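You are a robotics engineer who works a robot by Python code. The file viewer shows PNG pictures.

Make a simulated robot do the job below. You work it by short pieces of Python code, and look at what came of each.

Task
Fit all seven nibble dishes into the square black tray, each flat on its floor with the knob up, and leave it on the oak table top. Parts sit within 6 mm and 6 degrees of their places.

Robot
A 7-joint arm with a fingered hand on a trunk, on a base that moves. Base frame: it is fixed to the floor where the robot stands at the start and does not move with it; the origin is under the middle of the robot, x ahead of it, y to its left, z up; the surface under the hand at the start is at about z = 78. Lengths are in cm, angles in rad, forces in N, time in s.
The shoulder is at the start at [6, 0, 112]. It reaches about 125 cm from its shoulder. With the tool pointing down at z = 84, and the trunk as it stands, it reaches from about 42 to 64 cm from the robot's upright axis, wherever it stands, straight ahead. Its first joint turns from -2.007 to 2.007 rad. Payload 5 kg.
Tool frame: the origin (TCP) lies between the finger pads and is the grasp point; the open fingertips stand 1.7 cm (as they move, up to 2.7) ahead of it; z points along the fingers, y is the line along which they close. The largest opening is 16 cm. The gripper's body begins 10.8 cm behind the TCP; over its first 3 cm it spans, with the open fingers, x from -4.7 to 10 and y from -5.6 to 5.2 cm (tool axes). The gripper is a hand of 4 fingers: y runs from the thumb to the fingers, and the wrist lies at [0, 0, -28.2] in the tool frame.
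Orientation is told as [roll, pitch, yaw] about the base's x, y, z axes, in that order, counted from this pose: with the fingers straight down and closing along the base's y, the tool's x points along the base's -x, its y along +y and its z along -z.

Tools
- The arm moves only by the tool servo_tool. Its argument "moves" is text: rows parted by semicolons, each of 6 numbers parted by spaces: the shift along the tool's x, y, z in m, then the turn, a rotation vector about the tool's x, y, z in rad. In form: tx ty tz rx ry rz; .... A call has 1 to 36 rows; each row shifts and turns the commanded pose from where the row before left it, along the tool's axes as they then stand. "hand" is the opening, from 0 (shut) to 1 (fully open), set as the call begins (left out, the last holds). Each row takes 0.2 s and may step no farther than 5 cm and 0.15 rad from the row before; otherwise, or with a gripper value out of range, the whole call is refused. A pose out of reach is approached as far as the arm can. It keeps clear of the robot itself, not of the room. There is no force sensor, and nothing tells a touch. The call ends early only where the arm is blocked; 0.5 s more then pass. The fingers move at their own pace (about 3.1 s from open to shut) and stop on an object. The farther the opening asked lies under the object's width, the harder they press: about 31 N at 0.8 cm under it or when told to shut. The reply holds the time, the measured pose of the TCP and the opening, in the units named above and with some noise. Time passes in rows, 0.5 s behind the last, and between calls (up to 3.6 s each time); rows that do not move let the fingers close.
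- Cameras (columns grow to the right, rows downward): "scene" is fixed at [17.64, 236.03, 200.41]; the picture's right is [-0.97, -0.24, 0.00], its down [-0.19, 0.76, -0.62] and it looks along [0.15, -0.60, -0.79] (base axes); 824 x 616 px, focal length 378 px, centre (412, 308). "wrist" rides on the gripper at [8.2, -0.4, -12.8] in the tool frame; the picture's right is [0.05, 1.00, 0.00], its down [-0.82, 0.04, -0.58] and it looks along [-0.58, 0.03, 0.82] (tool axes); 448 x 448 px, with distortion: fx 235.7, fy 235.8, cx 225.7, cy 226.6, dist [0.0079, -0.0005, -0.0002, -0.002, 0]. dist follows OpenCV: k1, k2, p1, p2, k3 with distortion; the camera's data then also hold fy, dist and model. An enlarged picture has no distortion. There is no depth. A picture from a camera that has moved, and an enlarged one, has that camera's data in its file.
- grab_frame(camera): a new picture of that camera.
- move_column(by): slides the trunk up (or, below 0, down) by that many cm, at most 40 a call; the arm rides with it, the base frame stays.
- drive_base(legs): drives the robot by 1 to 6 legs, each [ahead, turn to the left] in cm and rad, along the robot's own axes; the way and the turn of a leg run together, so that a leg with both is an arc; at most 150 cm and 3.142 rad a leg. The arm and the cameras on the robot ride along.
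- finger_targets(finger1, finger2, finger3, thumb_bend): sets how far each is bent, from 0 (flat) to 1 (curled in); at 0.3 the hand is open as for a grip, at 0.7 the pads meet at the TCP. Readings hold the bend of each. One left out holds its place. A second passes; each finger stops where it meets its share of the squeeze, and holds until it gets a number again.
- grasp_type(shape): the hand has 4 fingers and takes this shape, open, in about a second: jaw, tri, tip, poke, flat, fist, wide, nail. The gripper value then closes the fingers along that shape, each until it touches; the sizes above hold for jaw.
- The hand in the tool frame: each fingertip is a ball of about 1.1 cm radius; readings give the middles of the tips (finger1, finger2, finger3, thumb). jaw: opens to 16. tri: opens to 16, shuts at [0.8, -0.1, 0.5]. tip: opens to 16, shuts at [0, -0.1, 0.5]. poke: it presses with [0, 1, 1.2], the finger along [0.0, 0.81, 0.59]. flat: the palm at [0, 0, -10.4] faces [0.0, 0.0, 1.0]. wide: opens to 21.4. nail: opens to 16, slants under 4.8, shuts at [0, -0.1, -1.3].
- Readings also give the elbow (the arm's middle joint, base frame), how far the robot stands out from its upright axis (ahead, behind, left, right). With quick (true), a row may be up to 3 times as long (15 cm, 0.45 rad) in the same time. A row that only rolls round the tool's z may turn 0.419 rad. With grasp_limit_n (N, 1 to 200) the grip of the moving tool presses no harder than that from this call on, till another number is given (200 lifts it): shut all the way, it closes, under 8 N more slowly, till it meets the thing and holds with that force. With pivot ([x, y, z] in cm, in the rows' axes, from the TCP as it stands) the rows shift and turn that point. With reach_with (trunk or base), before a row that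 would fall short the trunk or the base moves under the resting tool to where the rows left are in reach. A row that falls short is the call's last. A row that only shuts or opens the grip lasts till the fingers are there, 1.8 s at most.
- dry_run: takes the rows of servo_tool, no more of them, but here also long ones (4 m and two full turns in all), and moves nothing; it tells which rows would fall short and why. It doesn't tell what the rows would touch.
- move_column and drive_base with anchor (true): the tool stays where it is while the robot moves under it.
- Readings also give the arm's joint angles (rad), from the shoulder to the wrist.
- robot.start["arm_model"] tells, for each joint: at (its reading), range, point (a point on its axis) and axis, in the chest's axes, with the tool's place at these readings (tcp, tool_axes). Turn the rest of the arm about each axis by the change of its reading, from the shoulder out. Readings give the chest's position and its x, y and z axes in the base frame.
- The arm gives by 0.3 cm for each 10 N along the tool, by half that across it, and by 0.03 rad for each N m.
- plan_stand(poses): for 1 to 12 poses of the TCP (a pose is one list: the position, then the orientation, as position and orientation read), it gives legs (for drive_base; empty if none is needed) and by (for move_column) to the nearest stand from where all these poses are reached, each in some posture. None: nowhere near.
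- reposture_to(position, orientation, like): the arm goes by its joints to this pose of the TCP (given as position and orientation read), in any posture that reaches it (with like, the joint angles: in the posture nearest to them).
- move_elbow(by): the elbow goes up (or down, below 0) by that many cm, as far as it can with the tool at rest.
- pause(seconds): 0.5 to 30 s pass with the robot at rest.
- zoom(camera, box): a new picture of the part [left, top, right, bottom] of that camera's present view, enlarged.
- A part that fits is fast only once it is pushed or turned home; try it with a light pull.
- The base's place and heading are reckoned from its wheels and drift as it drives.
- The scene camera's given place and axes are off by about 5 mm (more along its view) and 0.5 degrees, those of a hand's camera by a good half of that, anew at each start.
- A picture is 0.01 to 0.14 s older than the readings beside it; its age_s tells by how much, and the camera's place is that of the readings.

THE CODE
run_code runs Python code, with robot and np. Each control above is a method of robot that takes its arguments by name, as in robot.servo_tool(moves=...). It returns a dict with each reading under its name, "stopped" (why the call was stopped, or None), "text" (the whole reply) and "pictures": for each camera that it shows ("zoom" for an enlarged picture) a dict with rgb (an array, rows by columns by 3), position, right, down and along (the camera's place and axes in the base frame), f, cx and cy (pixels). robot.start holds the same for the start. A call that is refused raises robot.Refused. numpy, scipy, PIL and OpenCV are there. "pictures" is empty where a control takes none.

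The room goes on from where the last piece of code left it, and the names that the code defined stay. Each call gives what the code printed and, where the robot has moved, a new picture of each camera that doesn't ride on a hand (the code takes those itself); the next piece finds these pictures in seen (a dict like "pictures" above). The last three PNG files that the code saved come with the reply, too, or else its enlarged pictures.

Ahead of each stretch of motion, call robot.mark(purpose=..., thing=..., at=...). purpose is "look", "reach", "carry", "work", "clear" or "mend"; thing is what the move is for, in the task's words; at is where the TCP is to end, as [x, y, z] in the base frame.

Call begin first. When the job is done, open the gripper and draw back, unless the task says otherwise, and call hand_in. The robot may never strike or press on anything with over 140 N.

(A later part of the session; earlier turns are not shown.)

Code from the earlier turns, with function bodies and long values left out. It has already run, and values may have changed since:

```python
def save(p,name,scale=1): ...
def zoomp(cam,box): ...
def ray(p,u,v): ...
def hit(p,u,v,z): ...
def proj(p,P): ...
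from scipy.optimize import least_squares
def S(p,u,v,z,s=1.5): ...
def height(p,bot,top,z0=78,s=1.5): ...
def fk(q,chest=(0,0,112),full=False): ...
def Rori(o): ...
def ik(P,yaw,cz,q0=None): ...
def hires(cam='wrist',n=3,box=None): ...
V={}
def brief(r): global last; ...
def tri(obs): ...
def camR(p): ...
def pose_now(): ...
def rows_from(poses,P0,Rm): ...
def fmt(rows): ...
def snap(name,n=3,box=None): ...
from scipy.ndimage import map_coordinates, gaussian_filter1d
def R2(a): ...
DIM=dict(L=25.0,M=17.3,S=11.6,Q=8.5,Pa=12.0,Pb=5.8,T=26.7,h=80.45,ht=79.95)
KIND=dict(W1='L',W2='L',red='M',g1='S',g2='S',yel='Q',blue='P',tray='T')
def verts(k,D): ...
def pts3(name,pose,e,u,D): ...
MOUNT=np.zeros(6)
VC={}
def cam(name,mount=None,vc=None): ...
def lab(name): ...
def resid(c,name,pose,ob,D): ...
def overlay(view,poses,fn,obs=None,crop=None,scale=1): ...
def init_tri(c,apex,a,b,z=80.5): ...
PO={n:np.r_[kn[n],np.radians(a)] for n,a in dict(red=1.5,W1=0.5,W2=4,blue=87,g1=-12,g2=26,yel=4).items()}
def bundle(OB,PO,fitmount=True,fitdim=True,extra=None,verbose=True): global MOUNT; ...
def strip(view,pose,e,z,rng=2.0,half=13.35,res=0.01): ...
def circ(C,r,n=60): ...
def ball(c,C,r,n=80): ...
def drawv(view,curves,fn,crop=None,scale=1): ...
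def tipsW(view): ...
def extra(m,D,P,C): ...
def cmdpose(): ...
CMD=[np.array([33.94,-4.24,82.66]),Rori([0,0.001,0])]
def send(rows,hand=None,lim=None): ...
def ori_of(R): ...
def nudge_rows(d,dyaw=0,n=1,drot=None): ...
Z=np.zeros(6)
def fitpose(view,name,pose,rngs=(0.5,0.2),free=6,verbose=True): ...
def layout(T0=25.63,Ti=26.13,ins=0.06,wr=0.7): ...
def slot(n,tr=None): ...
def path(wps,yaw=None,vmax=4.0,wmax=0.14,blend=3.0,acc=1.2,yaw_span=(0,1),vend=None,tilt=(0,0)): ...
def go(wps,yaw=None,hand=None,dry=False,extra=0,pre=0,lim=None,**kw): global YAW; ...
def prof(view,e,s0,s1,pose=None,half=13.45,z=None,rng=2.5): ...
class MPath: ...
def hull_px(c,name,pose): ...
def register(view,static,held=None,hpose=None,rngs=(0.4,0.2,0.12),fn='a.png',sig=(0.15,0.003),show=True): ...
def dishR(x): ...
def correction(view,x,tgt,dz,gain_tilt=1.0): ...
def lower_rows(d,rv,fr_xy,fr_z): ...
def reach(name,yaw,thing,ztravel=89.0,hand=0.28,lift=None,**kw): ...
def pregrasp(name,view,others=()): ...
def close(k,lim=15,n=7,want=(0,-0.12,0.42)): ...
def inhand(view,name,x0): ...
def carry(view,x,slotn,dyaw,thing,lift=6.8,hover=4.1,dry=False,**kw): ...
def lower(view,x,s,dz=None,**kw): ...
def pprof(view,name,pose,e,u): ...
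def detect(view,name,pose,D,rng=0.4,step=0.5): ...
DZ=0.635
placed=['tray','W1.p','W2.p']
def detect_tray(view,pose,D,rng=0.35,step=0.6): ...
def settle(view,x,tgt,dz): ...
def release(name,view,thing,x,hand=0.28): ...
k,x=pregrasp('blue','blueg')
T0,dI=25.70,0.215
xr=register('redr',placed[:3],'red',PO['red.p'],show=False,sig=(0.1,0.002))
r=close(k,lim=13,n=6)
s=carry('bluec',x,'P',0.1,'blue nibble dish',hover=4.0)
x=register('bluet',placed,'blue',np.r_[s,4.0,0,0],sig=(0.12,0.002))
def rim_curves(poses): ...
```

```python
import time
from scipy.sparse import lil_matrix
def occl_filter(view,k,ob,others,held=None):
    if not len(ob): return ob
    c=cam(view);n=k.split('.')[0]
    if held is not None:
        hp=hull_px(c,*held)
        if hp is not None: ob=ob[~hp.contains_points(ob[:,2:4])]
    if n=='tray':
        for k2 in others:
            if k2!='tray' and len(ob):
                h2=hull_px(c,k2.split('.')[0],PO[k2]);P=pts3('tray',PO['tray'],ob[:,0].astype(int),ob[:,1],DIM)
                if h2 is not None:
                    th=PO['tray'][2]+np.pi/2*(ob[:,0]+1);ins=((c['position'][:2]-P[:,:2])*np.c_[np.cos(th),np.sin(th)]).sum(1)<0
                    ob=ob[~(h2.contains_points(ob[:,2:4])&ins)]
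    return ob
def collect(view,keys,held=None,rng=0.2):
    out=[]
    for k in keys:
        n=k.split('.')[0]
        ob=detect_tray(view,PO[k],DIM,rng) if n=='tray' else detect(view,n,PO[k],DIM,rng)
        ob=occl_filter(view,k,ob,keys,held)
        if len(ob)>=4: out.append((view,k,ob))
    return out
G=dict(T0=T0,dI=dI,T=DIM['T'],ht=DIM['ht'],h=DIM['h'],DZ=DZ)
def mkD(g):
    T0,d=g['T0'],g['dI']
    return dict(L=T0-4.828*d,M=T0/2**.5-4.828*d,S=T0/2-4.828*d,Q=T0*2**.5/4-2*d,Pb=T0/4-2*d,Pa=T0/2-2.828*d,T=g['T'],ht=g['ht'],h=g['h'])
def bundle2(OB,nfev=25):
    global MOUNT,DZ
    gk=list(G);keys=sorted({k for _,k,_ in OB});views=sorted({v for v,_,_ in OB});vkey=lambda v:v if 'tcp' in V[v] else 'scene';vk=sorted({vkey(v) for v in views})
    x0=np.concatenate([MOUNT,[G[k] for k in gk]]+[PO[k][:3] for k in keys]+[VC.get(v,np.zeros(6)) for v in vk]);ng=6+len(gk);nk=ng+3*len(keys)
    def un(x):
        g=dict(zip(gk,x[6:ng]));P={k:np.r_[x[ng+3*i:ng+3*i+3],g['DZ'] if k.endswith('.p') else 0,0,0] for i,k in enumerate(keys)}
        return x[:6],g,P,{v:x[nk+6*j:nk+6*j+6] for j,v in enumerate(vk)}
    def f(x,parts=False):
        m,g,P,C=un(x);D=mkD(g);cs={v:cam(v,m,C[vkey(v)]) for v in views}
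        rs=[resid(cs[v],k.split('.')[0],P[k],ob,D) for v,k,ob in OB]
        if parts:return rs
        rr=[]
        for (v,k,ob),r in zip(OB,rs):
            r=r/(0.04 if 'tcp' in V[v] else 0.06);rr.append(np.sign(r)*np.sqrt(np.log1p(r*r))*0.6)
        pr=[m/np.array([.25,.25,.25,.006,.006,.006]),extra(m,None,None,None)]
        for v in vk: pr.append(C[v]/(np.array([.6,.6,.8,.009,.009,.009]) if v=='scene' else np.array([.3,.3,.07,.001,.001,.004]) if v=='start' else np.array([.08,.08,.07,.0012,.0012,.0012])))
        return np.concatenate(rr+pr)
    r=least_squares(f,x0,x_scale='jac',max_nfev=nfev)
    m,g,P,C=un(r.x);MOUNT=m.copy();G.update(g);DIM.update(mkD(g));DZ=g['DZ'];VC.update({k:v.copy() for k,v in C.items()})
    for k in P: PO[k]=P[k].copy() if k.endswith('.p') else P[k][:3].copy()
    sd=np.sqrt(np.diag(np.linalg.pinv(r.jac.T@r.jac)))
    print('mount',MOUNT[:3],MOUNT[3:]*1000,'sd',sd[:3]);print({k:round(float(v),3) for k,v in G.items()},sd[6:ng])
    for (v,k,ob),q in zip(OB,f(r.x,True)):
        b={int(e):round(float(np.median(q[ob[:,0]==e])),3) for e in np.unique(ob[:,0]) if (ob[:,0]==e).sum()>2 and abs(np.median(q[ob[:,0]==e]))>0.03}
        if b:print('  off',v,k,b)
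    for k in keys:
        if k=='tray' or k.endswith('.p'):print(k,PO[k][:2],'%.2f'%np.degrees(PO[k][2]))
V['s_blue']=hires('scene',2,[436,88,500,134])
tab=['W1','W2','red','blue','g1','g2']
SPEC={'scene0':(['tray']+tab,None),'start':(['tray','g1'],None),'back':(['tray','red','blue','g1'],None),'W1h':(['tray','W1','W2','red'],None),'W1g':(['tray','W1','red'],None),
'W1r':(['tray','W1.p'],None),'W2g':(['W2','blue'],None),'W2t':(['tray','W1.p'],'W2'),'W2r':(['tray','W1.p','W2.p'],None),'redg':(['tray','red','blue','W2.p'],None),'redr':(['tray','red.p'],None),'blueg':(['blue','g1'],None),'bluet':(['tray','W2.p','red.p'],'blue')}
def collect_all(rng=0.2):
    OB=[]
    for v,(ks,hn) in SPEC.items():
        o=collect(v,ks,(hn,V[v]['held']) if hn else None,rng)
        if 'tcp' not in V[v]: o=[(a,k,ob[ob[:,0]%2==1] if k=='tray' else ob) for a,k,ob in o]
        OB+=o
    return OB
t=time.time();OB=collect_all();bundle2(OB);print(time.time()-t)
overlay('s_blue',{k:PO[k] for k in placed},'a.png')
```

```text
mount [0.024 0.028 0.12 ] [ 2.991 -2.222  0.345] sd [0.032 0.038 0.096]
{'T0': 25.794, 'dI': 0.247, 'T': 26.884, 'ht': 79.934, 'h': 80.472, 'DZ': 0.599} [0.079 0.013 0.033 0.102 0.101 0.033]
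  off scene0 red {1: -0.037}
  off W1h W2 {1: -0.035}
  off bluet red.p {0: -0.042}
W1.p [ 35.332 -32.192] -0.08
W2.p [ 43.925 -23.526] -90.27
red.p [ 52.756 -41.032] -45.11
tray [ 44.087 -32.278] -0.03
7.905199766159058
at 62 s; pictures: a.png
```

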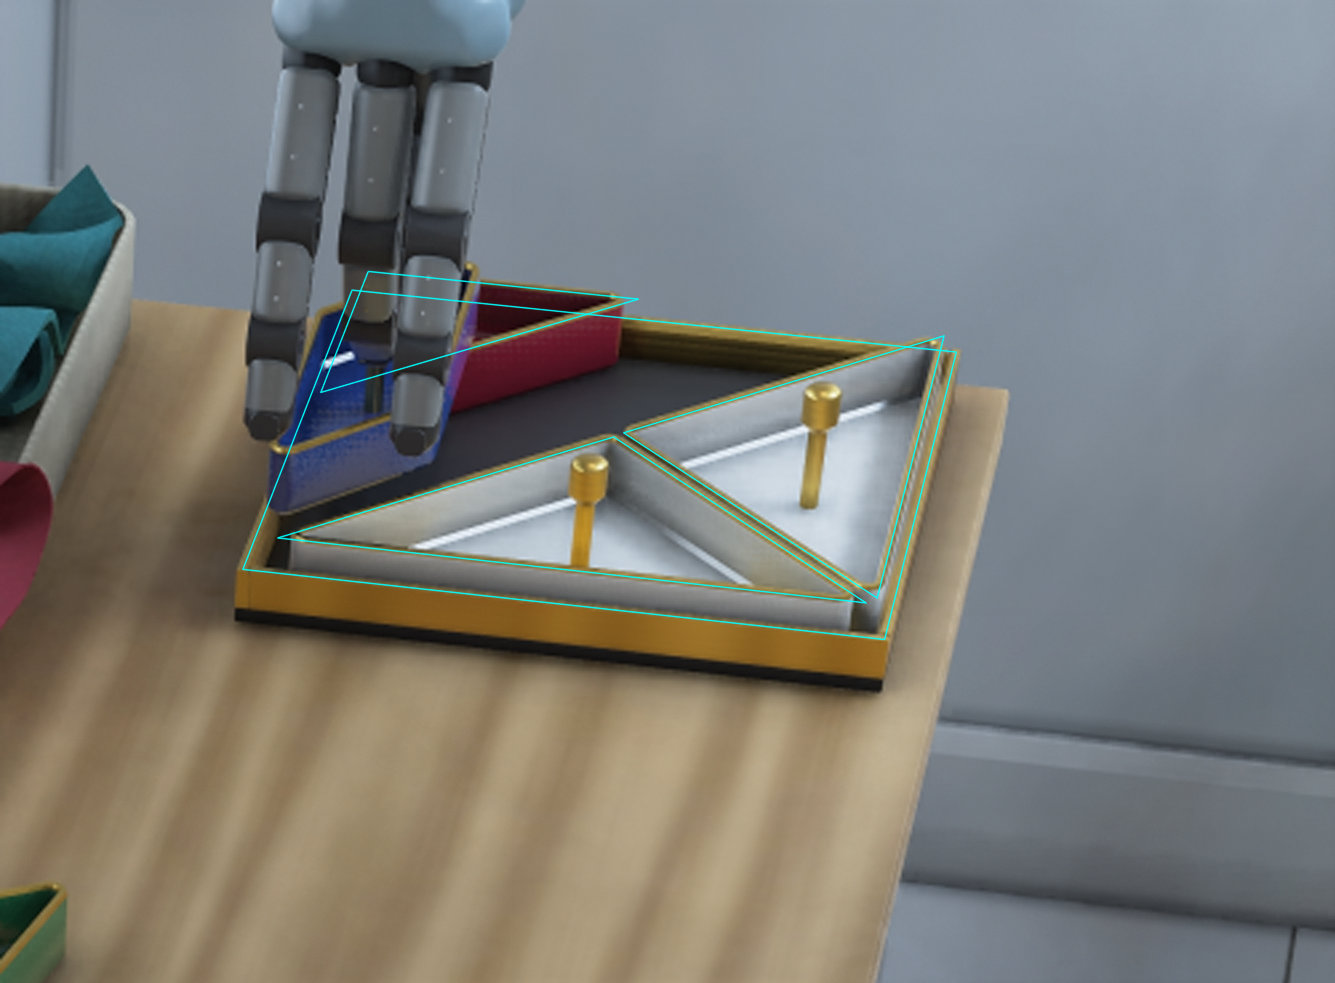

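```python
from scipy.optimize import minimize
OUT=0.16;RC=0.5
def core(name,pose):
    """polygon whose offset by RC is the dish's outer outline"""
    v=verts(KIND[name],DIM);n=len(v);N=np.array([[ (v[(i+1)%n]-v[i])[1],-(v[(i+1)%n]-v[i])[0]] for i in range(n)]);N/=np.linalg.norm(N,axis=1)[:,None]
    off=np.array([N[i]@v[i] for i in range(n)])+OUT-RC
    w=np.array([np.linalg.solve(np.array([N[i-1],N[i]]),[off[i-1],off[i]]) for i in range(n)])
    return w@R2(pose[2]).T+pose[:2]
def pdist(P,Q):
    a=Q;b=np.roll(Q,-1,0);d=b-a
    t=np.clip(((P[:,None]-a[None])*d).sum(2)/(d*d).sum(1),0,1)
    return np.linalg.norm(P[:,None]-(a+t[...,None]*d),axis=2).min(1)
def gaps(poses):
    C={k:core(k.split('.')[0],p) for k,p in poses.items()};out={};ks=list(C);tr=PO['tray'];hi=DIM['T']/2-0.37
    for i,a in enumerate(ks):
        L=(C[a]-tr[:2])@R2(tr[2])
        for nm,g in (('+x',hi-L[:,0]),('-x',hi+L[:,0]),('+y',hi-L[:,1]),('-y',hi+L[:,1])):
            out[(a,nm)]=g-RC
        for b in ks[i+1:]: out[(a,b)]=np.r_[pdist(C[a],C[b]),pdist(C[b],C[a])]-2*RC
    return out
def showgaps(poses): print({'%s|%s'%k:np.sort(g)[:2].round(2).tolist() for k,g in gaps(poses).items() if g.min()<0.55})
SLOT=dict(W1='A',W2='B',red='M',blue='P',g2='s2',yel='Q',g1='s1')
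def replan():
    fixed={k.split('.')[0]:PO[k][:3] for k in placed if k!='tray'};free=[n for n in SLOT if n not in fixed]
    base={n:slot(SLOT[n]) for n in free}
    def mk(y): return {**fixed,**{n:base[n]+[y[2*i],y[2*i+1],0] for i,n in enumerate(free)}}
    def cost(y):
        g=np.concatenate([v/(0.7 if k[1][0] in '+-' else 1) for k,v in gaps(mk(y)).items() if k[0] in free or k[1] in free])
        return np.log(np.exp(-g/0.04).sum())+0.5*y@y
    y=minimize(cost,np.zeros(2*len(free))).x;ps=mk(y);showgaps(ps);return ps
LAY=layout(T0=G['T0'],Ti=DIM['T']-0.74,ins=G['dI']-OUT)
TG=replan()
x=register('bluet',placed,'blue',V['bluet']['held'],sig=(0.1,0.0015))
s=np.r_[TG['blue'][:2],TG['blue'][2]+np.pi];print(s[:2],np.degrees(s[2]))
```

```text
gaps {'A-B': np.float64(0.24), 'A-Q': np.float64(0.27), 'A-s2': np.float64(0.26), 'B-s1': np.float64(0.26), 'B-P': np.float64(0.28), 's1-Q': np.float64(0.25), 'Q-s2': np.float64(0.26), 'Q-M': np.float64(0.27), 's1-P': np.float64(0.24), 'P-M': np.float64(0.27), 'A|': np.float64(0.17), 'B|': np.float64(0.17), 'P|': np.float64(0.18), 'M|': np.float64(0.19), 's2|': np.float64(0.18)} [0.17 0.17 0.18 0.19 0.19 0.18]
[[-0.043 -0.093]
 [-0.093 -0.051]
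 [ 0.07   0.07 ]
 [-0.042  0.013]
 [ 0.03  -0.028]
 [ 0.079 -0.093]
 [-0.078  0.08 ]]
{'W1|-x': [0.05, 0.07], 'W1|W2': [0.27, 0.27], 'W1|g2': [0.3, 0.3], 'W1|yel': [0.34, 0.34], 'W2|+y': [0.01, 0.11], 'W2|blue': [0.35, 0.35], 'W2|g1': [0.28, 0.31], 'red|+x': [0.21, 0.23], 'red|-y': [0.14, 0.15], 'red|blue': [0.33, 0.34], 'red|yel': [0.31, 0.32], 'blue|+x': [0.2, 0.2], 'blue|g1': [0.29, 0.29], 'g2|-y': [0.2, 0.2], 'g2|yel': [0.3, 0.3], 'yel|-y': [0.5, 6.12], 'yel|g1': [0.3, 0.3]}
bluet corr [-0.031 -0.043  0.002] [ 1.029  0.903 -1.219] sd [0.022 0.021 0.019] [1.356 1.423 1.093]
   W2.p {0: (15, 0.011), 1: (25, 0.01), 2: (1, 0.04)}
   red.p {0: (16, -0.047), 1: (13, -0.005), 2: (11, -0.003)}
bluet blue xy [ 53.924 -28.994] deg 90.04 dz 3.995 tilt [ 0.244 -3.392] n [19  8  8 12] med 0.003 sd [0.016 0.019 0.003 0.035 0.006 0.008]
[ 53.825 -28.933] 89.96656879780535
at 62 s; pictures: a.png
```

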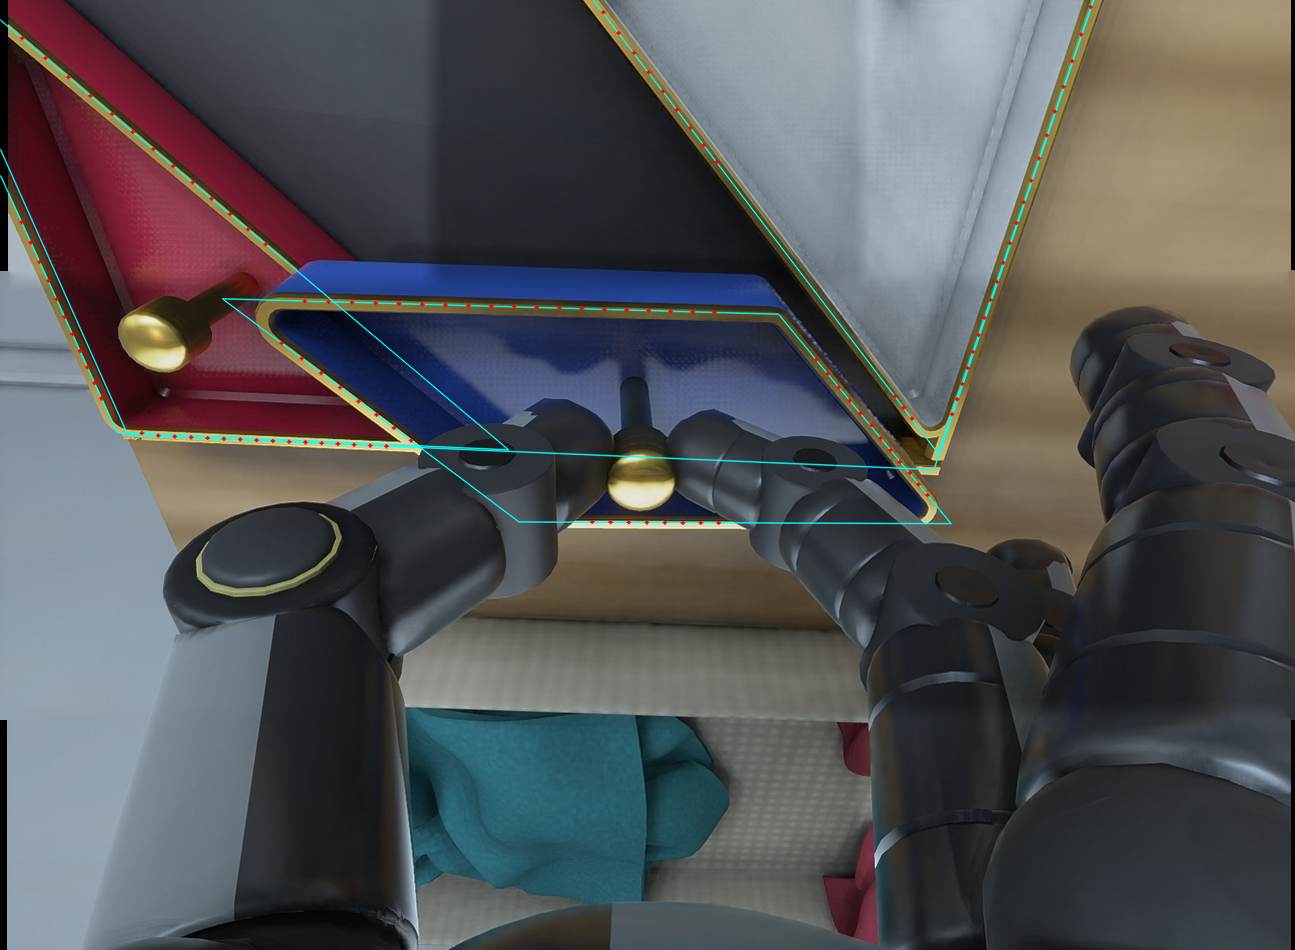

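```python
def lower(view,x,s,dz=None,**kw):
    d,rv=correction(view,x,s,DZ-0.05 if dz is None else dz,**kw);print('d',d,np.degrees(rv))
    return send(lower_rows(d,rv,[.5,.9,1,1,1,1,1,1,1,1],[0.0,.03,.09,.2,.38,.6,.8,.94,1,1]))
r=lower('bluet',x,s,dz=DZ+0.3)
p=snap('blued');x=register('blued',placed,'blue',np.r_[s,DZ+0.3,0,0],sig=(0.1,0.0015));print(s)
showgaps({**{k:PO[k] for k in placed[1:]},'blue':x})
```

```text
d [-0.089 -0.084 -3.083] [ 3.386  0.242 -0.074]
{'stopped': None, 'time_s': 64.5, 'position': [53.73, -28.66, 83.87], 'orientation': [0.061, 0.001, 0.002], 'width': 1.24, 'fingertips': [[2.91, 9.52, 0.39], [-0.05, 1.4, 0.6], [-3.0, 9.49, 0.44], [-0.04, -1.99, 0.33]], 'joint angles': [0.621, 0.707, 0.18, 1.838, -0.105, 0.637, -1.969], 'robot x, y, heading': [-10.14, 0.01, 0.001], 'chest position': [-9.77, -0.04, 111.89]}
cmd [ 53.705 -28.674  83.785] [0.059 0.004 0.001] err [0.025 0.014 0.085]
blued corr [ 0.04   0.052 -0.037] [-0.212 -0.317 -0.079] sd [0.025 0.021 0.025] [1.221 1.406 1.037]
   W2.p {0: (26, -0.002), 1: (24, -0.001)}
   red.p {0: (11, 0.006), 1: (19, 0.003)}
blued blue xy [ 53.944 -28.846] deg 90.04 dz 0.869 tilt [ 0.001 -1.334] n [20  8  8 14] med 0.003 sd [0.013 0.017 0.002 0.028 0.005 0.007]
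[ 53.825 -28.933   1.57 ]
{'W1.p|-x': [0.05, 0.07], 'W1.p|W2.p': [0.27, 0.27], 'W2.p|+y': [0.01, 0.11], 'W2.p|blue': [0.36, 0.39], 'red.p|+x': [0.21, 0.23], 'red.p|-y': [0.14, 0.15], 'red.p|blue': [0.3, 0.32], 'blue|+x': [0.08, 0.09]}
at 65 s; pictures: scene, a.png
```

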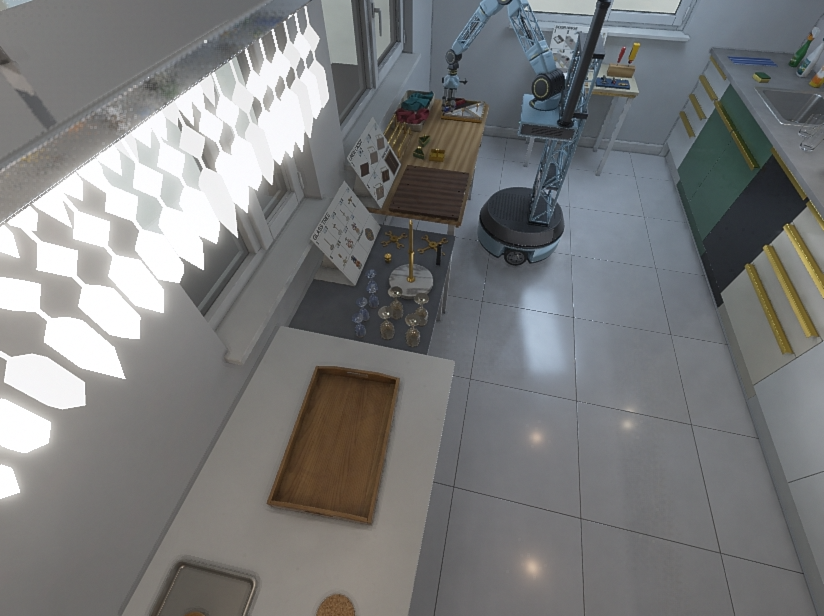

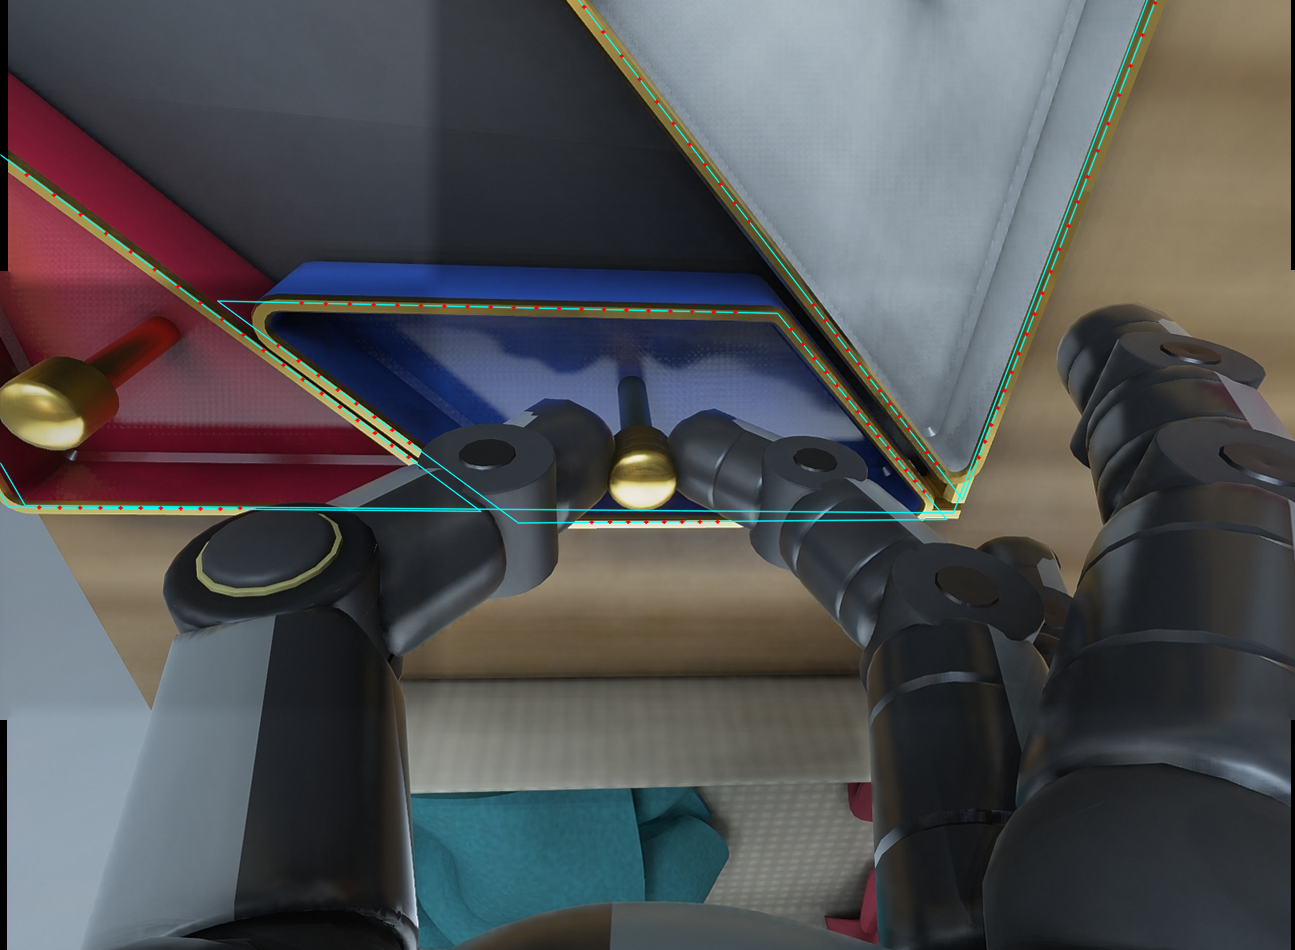

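```python
r=settle('blued',x,np.r_[x[0]-0.01,x[1]-0.01,x[2]],DZ-0.02)
x=release('blue','bluer','blue nibble dish',x)
overlay('bluer',{k:PO[k] for k in placed},'a.png',list(V['bluer']['obs'].values()),crop=(0,100,1295,900))
SPEC['bluer']=(['tray','W2.p','red.p','blue.p'],None)
TG=replan();print({k:(v[:2].round(2).tolist(),round(float(np.degrees(v[2])),1)) for k,v in TG.items()})
xy_,oby=fitpose('W2c','yel',np.r_[51.2,28.9,np.radians(3.6),0.0,0,0],free=3)
overlay('W2c',{'yel':xy_},'b.png',[oby],crop=(550,780,900,1050),scale=3)
overlay('scene0',{'yel':np.r_[51.22,28.95,np.radians(3.6)]},'c.png',crop=(420,760,680,960),scale=4)
```

```text
d [-0.01 -0.01 -0.29] [0. 0. 0.]
{'stopped': None, 'time_s': 65.6, 'position': [53.72, -28.52, 83.48], 'orientation': [0.061, 0.001, 0.002], 'width': 1.24, 'fingertips': [[2.91, 9.52, 0.39], [-0.05, 1.4, 0.6], [-3.0, 9.49, 0.44], [-0.04, -1.99, 0.33]], 'joint angles': [0.62, 0.712, 0.178, 1.838, -0.106, 0.63, -1.967], 'robot x, y, heading': [-10.14, 0.01, 0.001], 'chest position': [-9.78, -0.03, 111.9]}
cmd [ 53.695 -28.684  83.495] [0.059 0.004 0.001] err [ 0.025  0.164 -0.015]
{'stopped': None, 'time_s': 67.6, 'position': [53.73, -28.53, 83.48], 'orientation': [0.061, 0.001, 0.002], 'width': 4.46, 'fingertips': [[2.99, 12.4, -1.46], [-0.04, 3.32, 0.6], [-3.01, 12.42, -1.44], [0.0, -3.56, 0.38]], 'joint angles': [0.62, 0.714, 0.178, 1.838, -0.106, 0.63, -1.967], 'robot x, y, heading': [-10.14, 0.01, 0.001], 'chest position': [-9.79, -0.03, 111.89]}
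cmd [ 53.695 -28.684  83.495] [0.059 0.004 0.001] err [ 0.035  0.154 -0.015]
bluer corr [ 0.029  0.04  -0.069] [-0.359 -0.391 -0.175] sd [0.027 0.023 0.028] [1.503 1.827 1.283]
   W2.p {0: (27, -0.002), 1: (20, -0.001)}
   red.p {0: (9, 0.006), 1: (15, 0.003)}
bluer blue xy [ 53.936 -28.751] deg 90.23 dz 0.593 tilt [-0.221  0.174] n [21  6 15  7] med 0.002 sd [0.011 0.015 0.003 0.022 0.004 0.006]
{'W1|-x': [0.05, 0.07], 'W1|W2': [0.27, 0.27], 'W1|g2': [0.32, 0.33], 'W1|yel': [0.33, 0.34], 'W2|+y': [0.01, 0.11], 'W2|blue': [0.26, 0.3], 'W2|g1': [0.31, 0.34], 'red|+x': [0.21, 0.23], 'red|-y': [0.14, 0.15], 'red|blue': [0.35, 0.38], 'red|yel': [0.32, 0.33], 'blue|+x': [0.08, 0.13], 'blue|g1': [0.29, 0.34], 'g2|-y': [0.22, 0.22], 'g2|yel': [0.33, 0.33], 'yel|g1': [0.33, 0.33]}
{'W1': ([35.33, -32.19], -0.1), 'W2': ([43.92, -23.53], -90.3), 'red': ([52.76, -41.03], -45.1), 'blue': ([53.94, -28.75], 90.2), 'g2': ([37.51, -43.02], 90.0), 'yel': ([44.08, -38.67], -45.0), 'g1': ([48.39, -32.06], -180.0)}
W2c yel xy [51.29  28.947] deg 2.95 dz 0.000 tilt [0. 0.] n [15 14  0 15] med 0.004 sd [0.011 0.005 0.002]
at 68 s; pictures: scene, a.png, b.png, c.png
```

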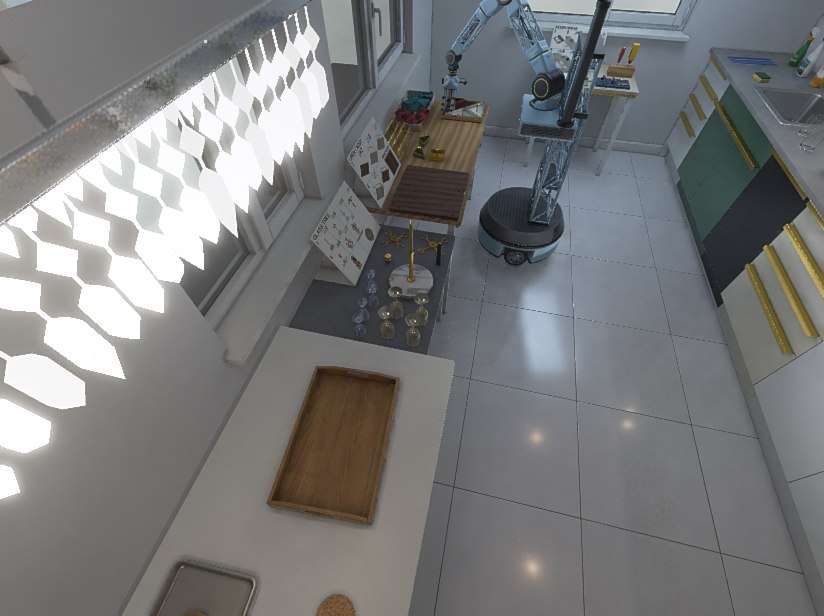

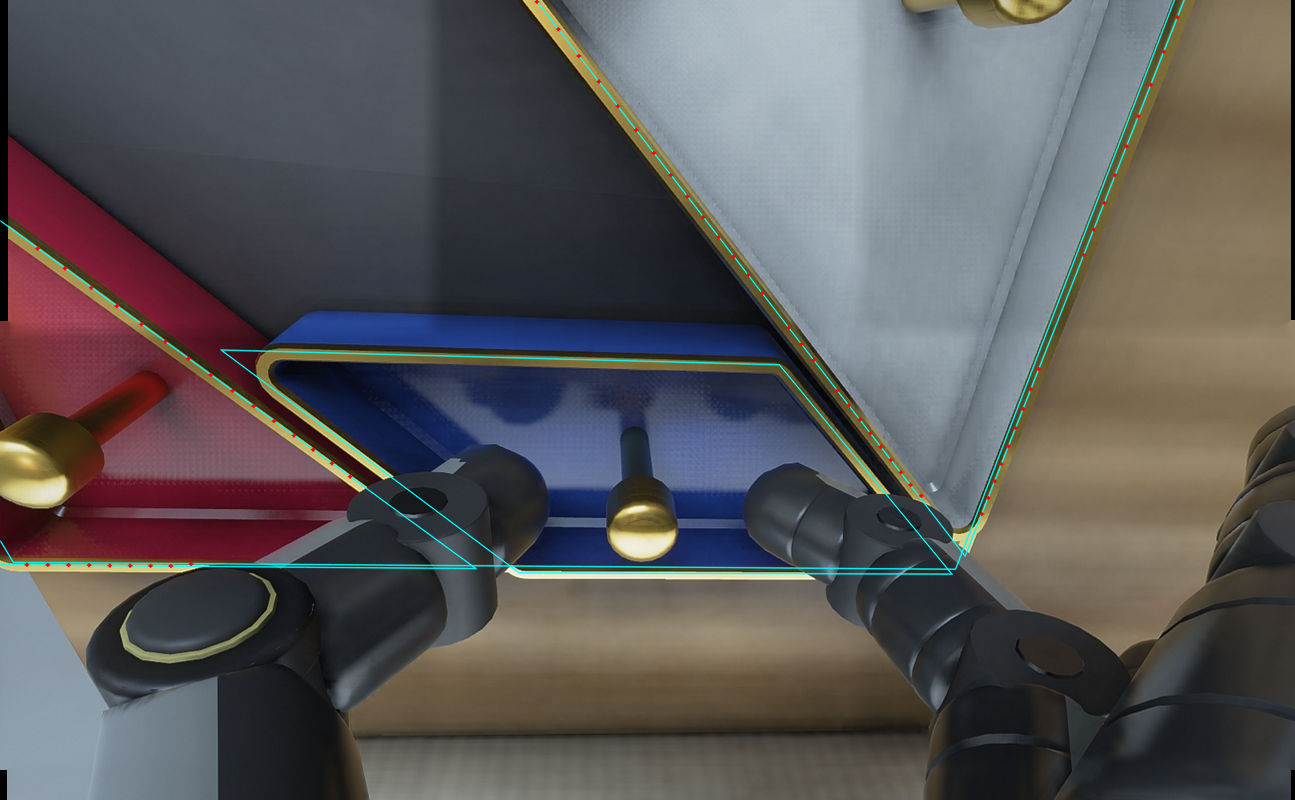

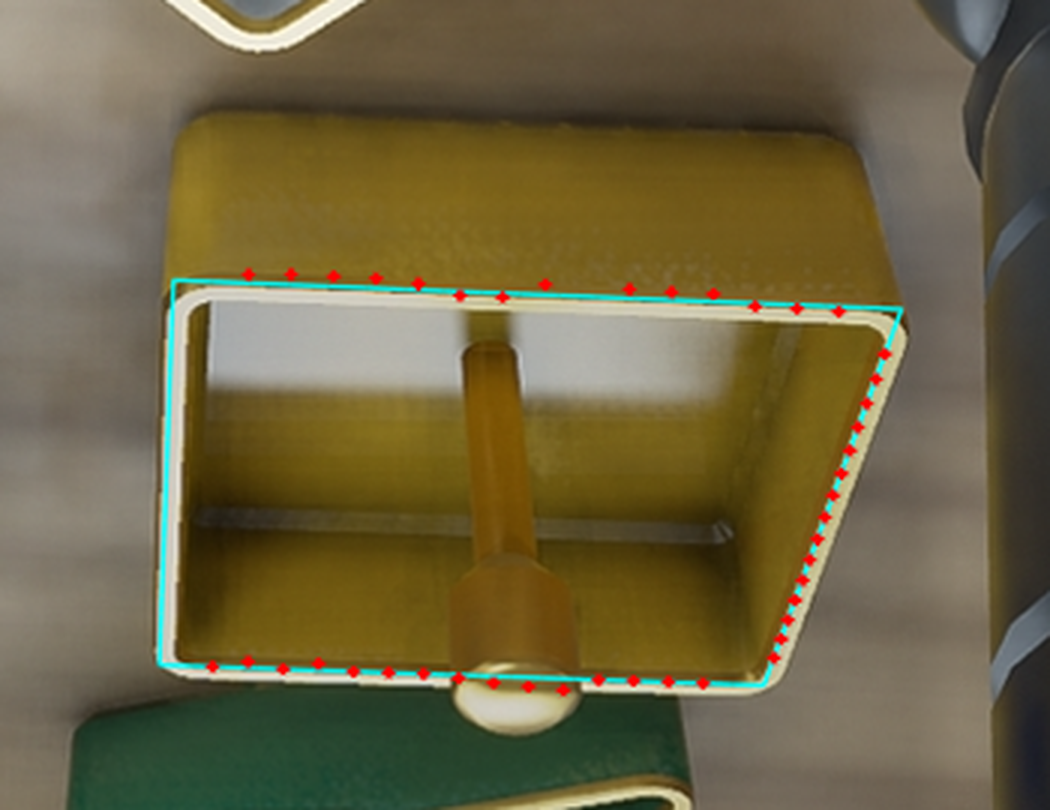

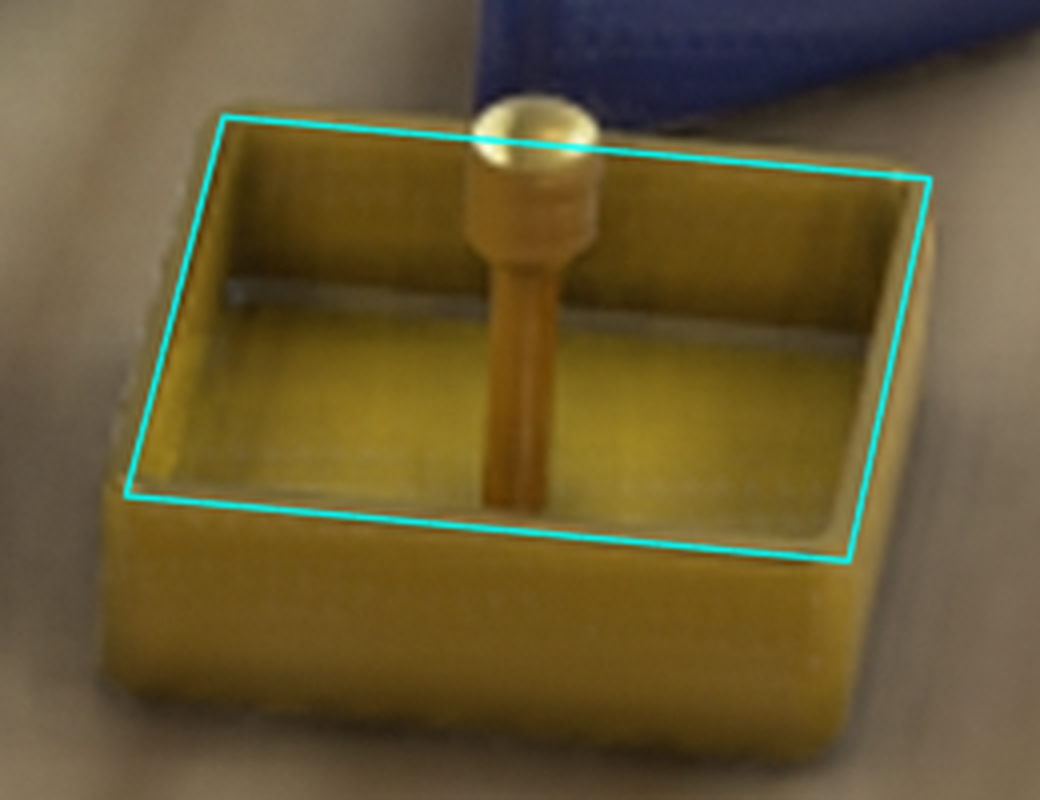

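```python
cs=cam('scene0')
print('board',hit(cs,183,985,80),hit(cs,945,1082,80))
def hgt(c,bot,top,z0):
    Bq=hit(c,*bot,z0);r=least_squares(lambda h:proj(c,Bq+[0,0,h[0]])[0]-np.array(top),[5]);return Bq,z0+r.x
print('bars',hgt(cs,(213,598),(211,524),79),hgt(cs,(77,885),(80,790),79),hgt(cs,(149,595),(147,457),79),hgt(cs,(40,555),(33,360),79))
print('plate',hit(cs,254,573,79),hit(cs,88,935,79),'stand',hit(cs,103,985,78),hit(cs,0,1157,78))
PO['yel']=np.array([51.35,28.95,np.radians(3.2)])
ZG=82.75
r=reach('yel',PO['yel'][2],'yellow nibble dish')
k,x=pregrasp('yel','yelg')
overlay('yelg',{'yel':x},'b.png',[detect('yelg','yel',x,DIM,0.15)],crop=(380,350,920,780),scale=2.5)
```

```text
board [65.799 44.088 80.   ] [30.199 43.975 80.   ]
bars (array([73.121,  7.117, 79.   ]), array([82.854])) (array([73.182, 35.226, 79.   ]), array([83.811])) (array([76.415,  7.566, 79.   ]), array([86.111])) (array([82.954,  4.822, 79.   ]), array([88.992]))
plate [71.638  4.124 79.   ] [71.588 39.353 79.   ] stand [70.275 41.747 78.   ] [71.391 56.458 78.   ]
{'stopped': None, 'time_s': 72.2, 'position': [51.51, 28.98, 82.67], 'orientation': [0.002, 0.006, 0.058], 'width': 4.46, 'fingertips': [[2.99, 12.4, -1.46], [-0.04, 3.32, 0.6], [-3.01, 12.42, -1.44], [0.0, -3.56, 0.38]], 'joint angles': [-0.361, 0.689, 0.154, 1.908, -0.176, 0.559, -0.998], 'robot x, y, heading': [-10.14, 0.01, 0.001], 'chest position': [-9.76, 0.07, 112.14]}
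cmd [51.344 29.05  82.75 ] [0.    0.    0.056] err [ 0.166 -0.07  -0.08 ]
yelg yel xy [51.106 29.009] deg 6.75 dz 0.110 tilt [0. 0.] n [ 0 15  1  6] med 0.061 sd [0.017 0.019 0.003 0.037]
knob head in tool frame [0.401 0.052 0.143]
at 72 s; pictures: scene, a.png, b.png
```

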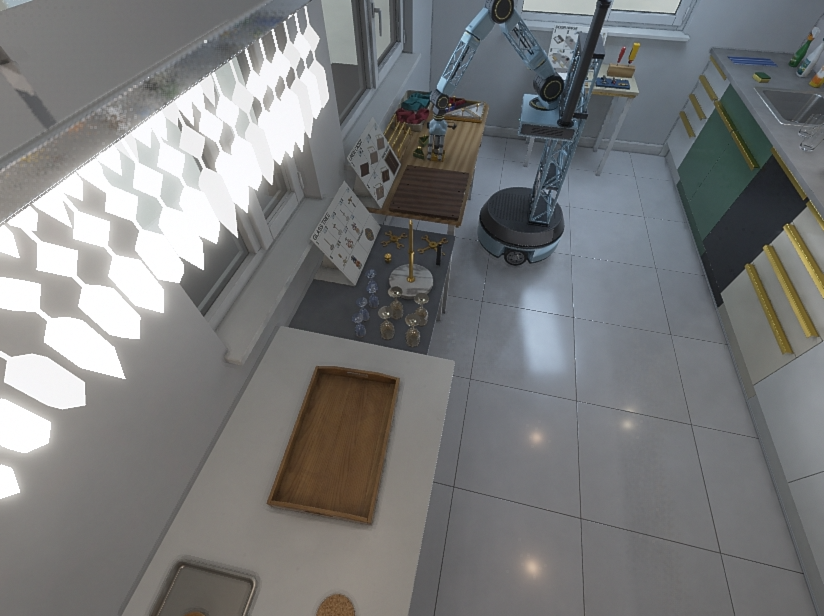

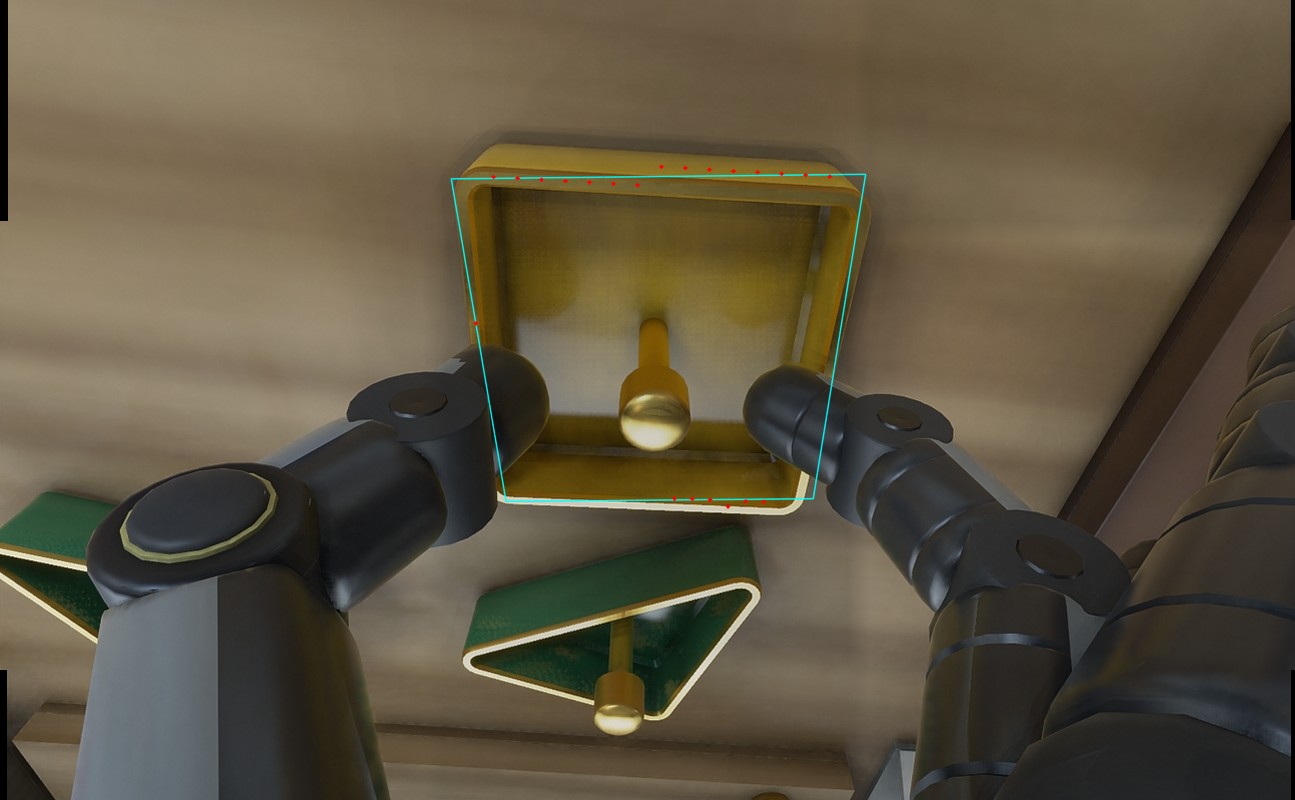

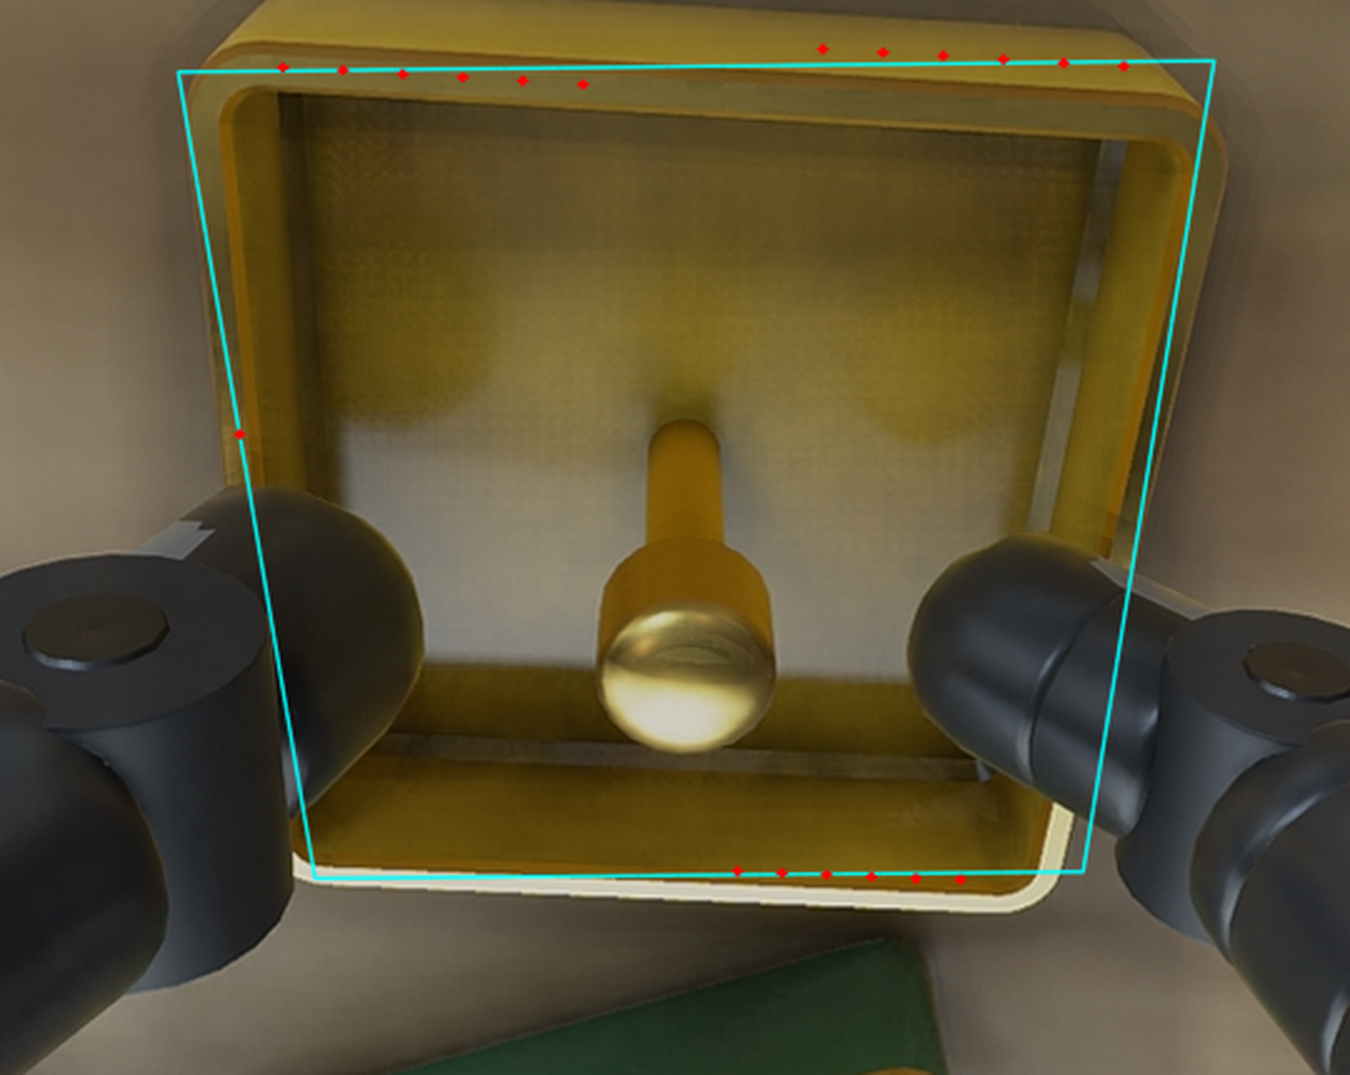

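```python
detect_band=detect
def detect_sil(view,name,pose,D,rng=0.2,step=0.4):
    c=cam(view);Lb=lab(view);k=KIND[name];v=verts(k,D);n=len(v);out=[];zz=np.array([0,0,1.]);rng=min(rng,0.16)
    for e in range(n):
        ln=np.linalg.norm(v[(e+1)%n]-v[e])
        for s in np.arange(0.9,ln-0.8,step):
            u=np.array([s-0.3,s,s+0.3])/ln;P=pts3(name,pose,np.full(3,e),u,D)
            q=proj(c,P);t=q[2]-q[0];tl=np.linalg.norm(t);t/=tl;nn=np.array([t[1],-t[0]])
            if min(q[1])<15 or q[1][0]>Lb.shape[1]-15 or q[1][1]>Lb.shape[0]-15: continue
            T=(P[2]-P[0]);T/=np.linalg.norm(T);N=np.array([T[1],-T[0],0])
            if (proj(c,P[1]+0.1*N)[0]-q[1])@nn<0: nn=-nn
            dv=c['position']-P[1];sl=dv@N/dv[2];sg=1 if sl>0 else -1
            de=(proj(c,P[1]-sg*0.17*N+0.05*zz)[0]-q[1])@nn
            pw=abs((proj(c,P[1]+0.1*N)[0]-q[1])@nn)*10;ph=abs((proj(c,P[1]+0.1*zz)[0]-q[1])@nn)*10;sc_=np.hypot(pw,ph);Rr=rng*sc_
            d=np.arange(-abs(de)-Rr-6,abs(de)+Rr+6,0.25);al=np.linspace(-tl/2,tl/2,15)
            X=q[1][None,None]+d[:,None,None]*nn+al[None,:,None]*t
            pr=np.stack([map_coordinates(Lb[...,j],[X[...,1],X[...,0]],order=1,mode='nearest').mean(1) for j in range(3)],1)
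            G=np.linalg.norm(gaussian_filter1d(pr*[1,1,1],3,axis=0,order=1),axis=1)*4
            sh=np.arange(-Rr,Rr,0.1);sc=np.interp(sh+de,d,G);j=sc.argmax()
            m=[np.interp(sh[j]+de*0.3,d,pr[:,i]) for i in range(3)]
            if sc[j]>1.0 and 0<j<len(sh)-1 and (m[2]>10 or m[0]>75): out.append([e,u[1],*(q[1]+sh[j]*nn),*nn,sc_,sc[j],1])
    return np.array(out).reshape(-1,9)
def detect(view,name,pose,D,rng=0.4,step=0.5):
    return detect_sil(view,name,pose,D,rng) if name=='yel' else detect_band(view,name,pose,D,rng,step)
def knobc(x,dzs=((2.42,0.79),(1.25,0.79),(-2.1,0.38))):
    Rm=dishR(x);C=np.r_[x[:2],DIM['h']+x[3]];t=np.linspace(0,2*np.pi,50)
    return [C+np.c_[r*np.cos(t),r*np.sin(t),0*t+z]@Rm.T for z,r in dzs]
def outline(name,x,dz):
    w=core(name,np.zeros(3));n=len(w);pts=[]
    for i in range(n):
        a=w[i]-w[i-1];b=w[(i+1)%n]-w[i];a0=np.arctan2(-a[0],a[1]);a1=np.arctan2(-b[0],b[1]);a1=a0+(a1-a0)%(2*np.pi)
        pts+=[w[i]+RC*np.array([np.cos(t),np.sin(t)]) for t in np.linspace(a0,a1,8)]
    pts=np.array(pts+pts[:1]);return np.r_[x[:2],DIM['h']+x[3]]+np.c_[pts,np.full(len(pts),dz)]@dishR(x).T
c=cam('yelg');print(hit(c,380+687/2.5,350+676/2.5,DIM['h']+2.42))
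x0=np.r_[hit(c,380+687/2.5,350+676/2.5,DIM['h']+2.42)[:2],np.radians(3.2),0,0,0]
x,ob=fitpose('yelg','yel',x0,rngs=(0.16,0.1),free=4);V['yelg']['held']=x
k=Rori(V['yelg']['ori']).T@(np.r_[x[:2],DIM['h']+1.9+x[3]]-V['yelg']['tcp']);print(k)
drawv('yelg',knobc(x)+[outline('yel',x,0.05),outline('yel',x,-2.47)],'a.png',(400,320,920,760),2.5)
xb=V['bluer']['held'];drawv('bluer',knobc(xb)+[outline('blue',xb,0.05),outline('blue',xb,-2.47)],'b.png',(230,380,930,720),2)
```

```text
[51.351 28.931 82.892]
yelg yel xy [51.364 28.923] deg 2.92 dz -0.016 tilt [0. 0.] n [11 18  9 18] med 0.002 sd [0.005 0.005 0.001 0.008]
[ 0.147 -0.049  0.314]
at 72 s; pictures: a.png, b.png
```

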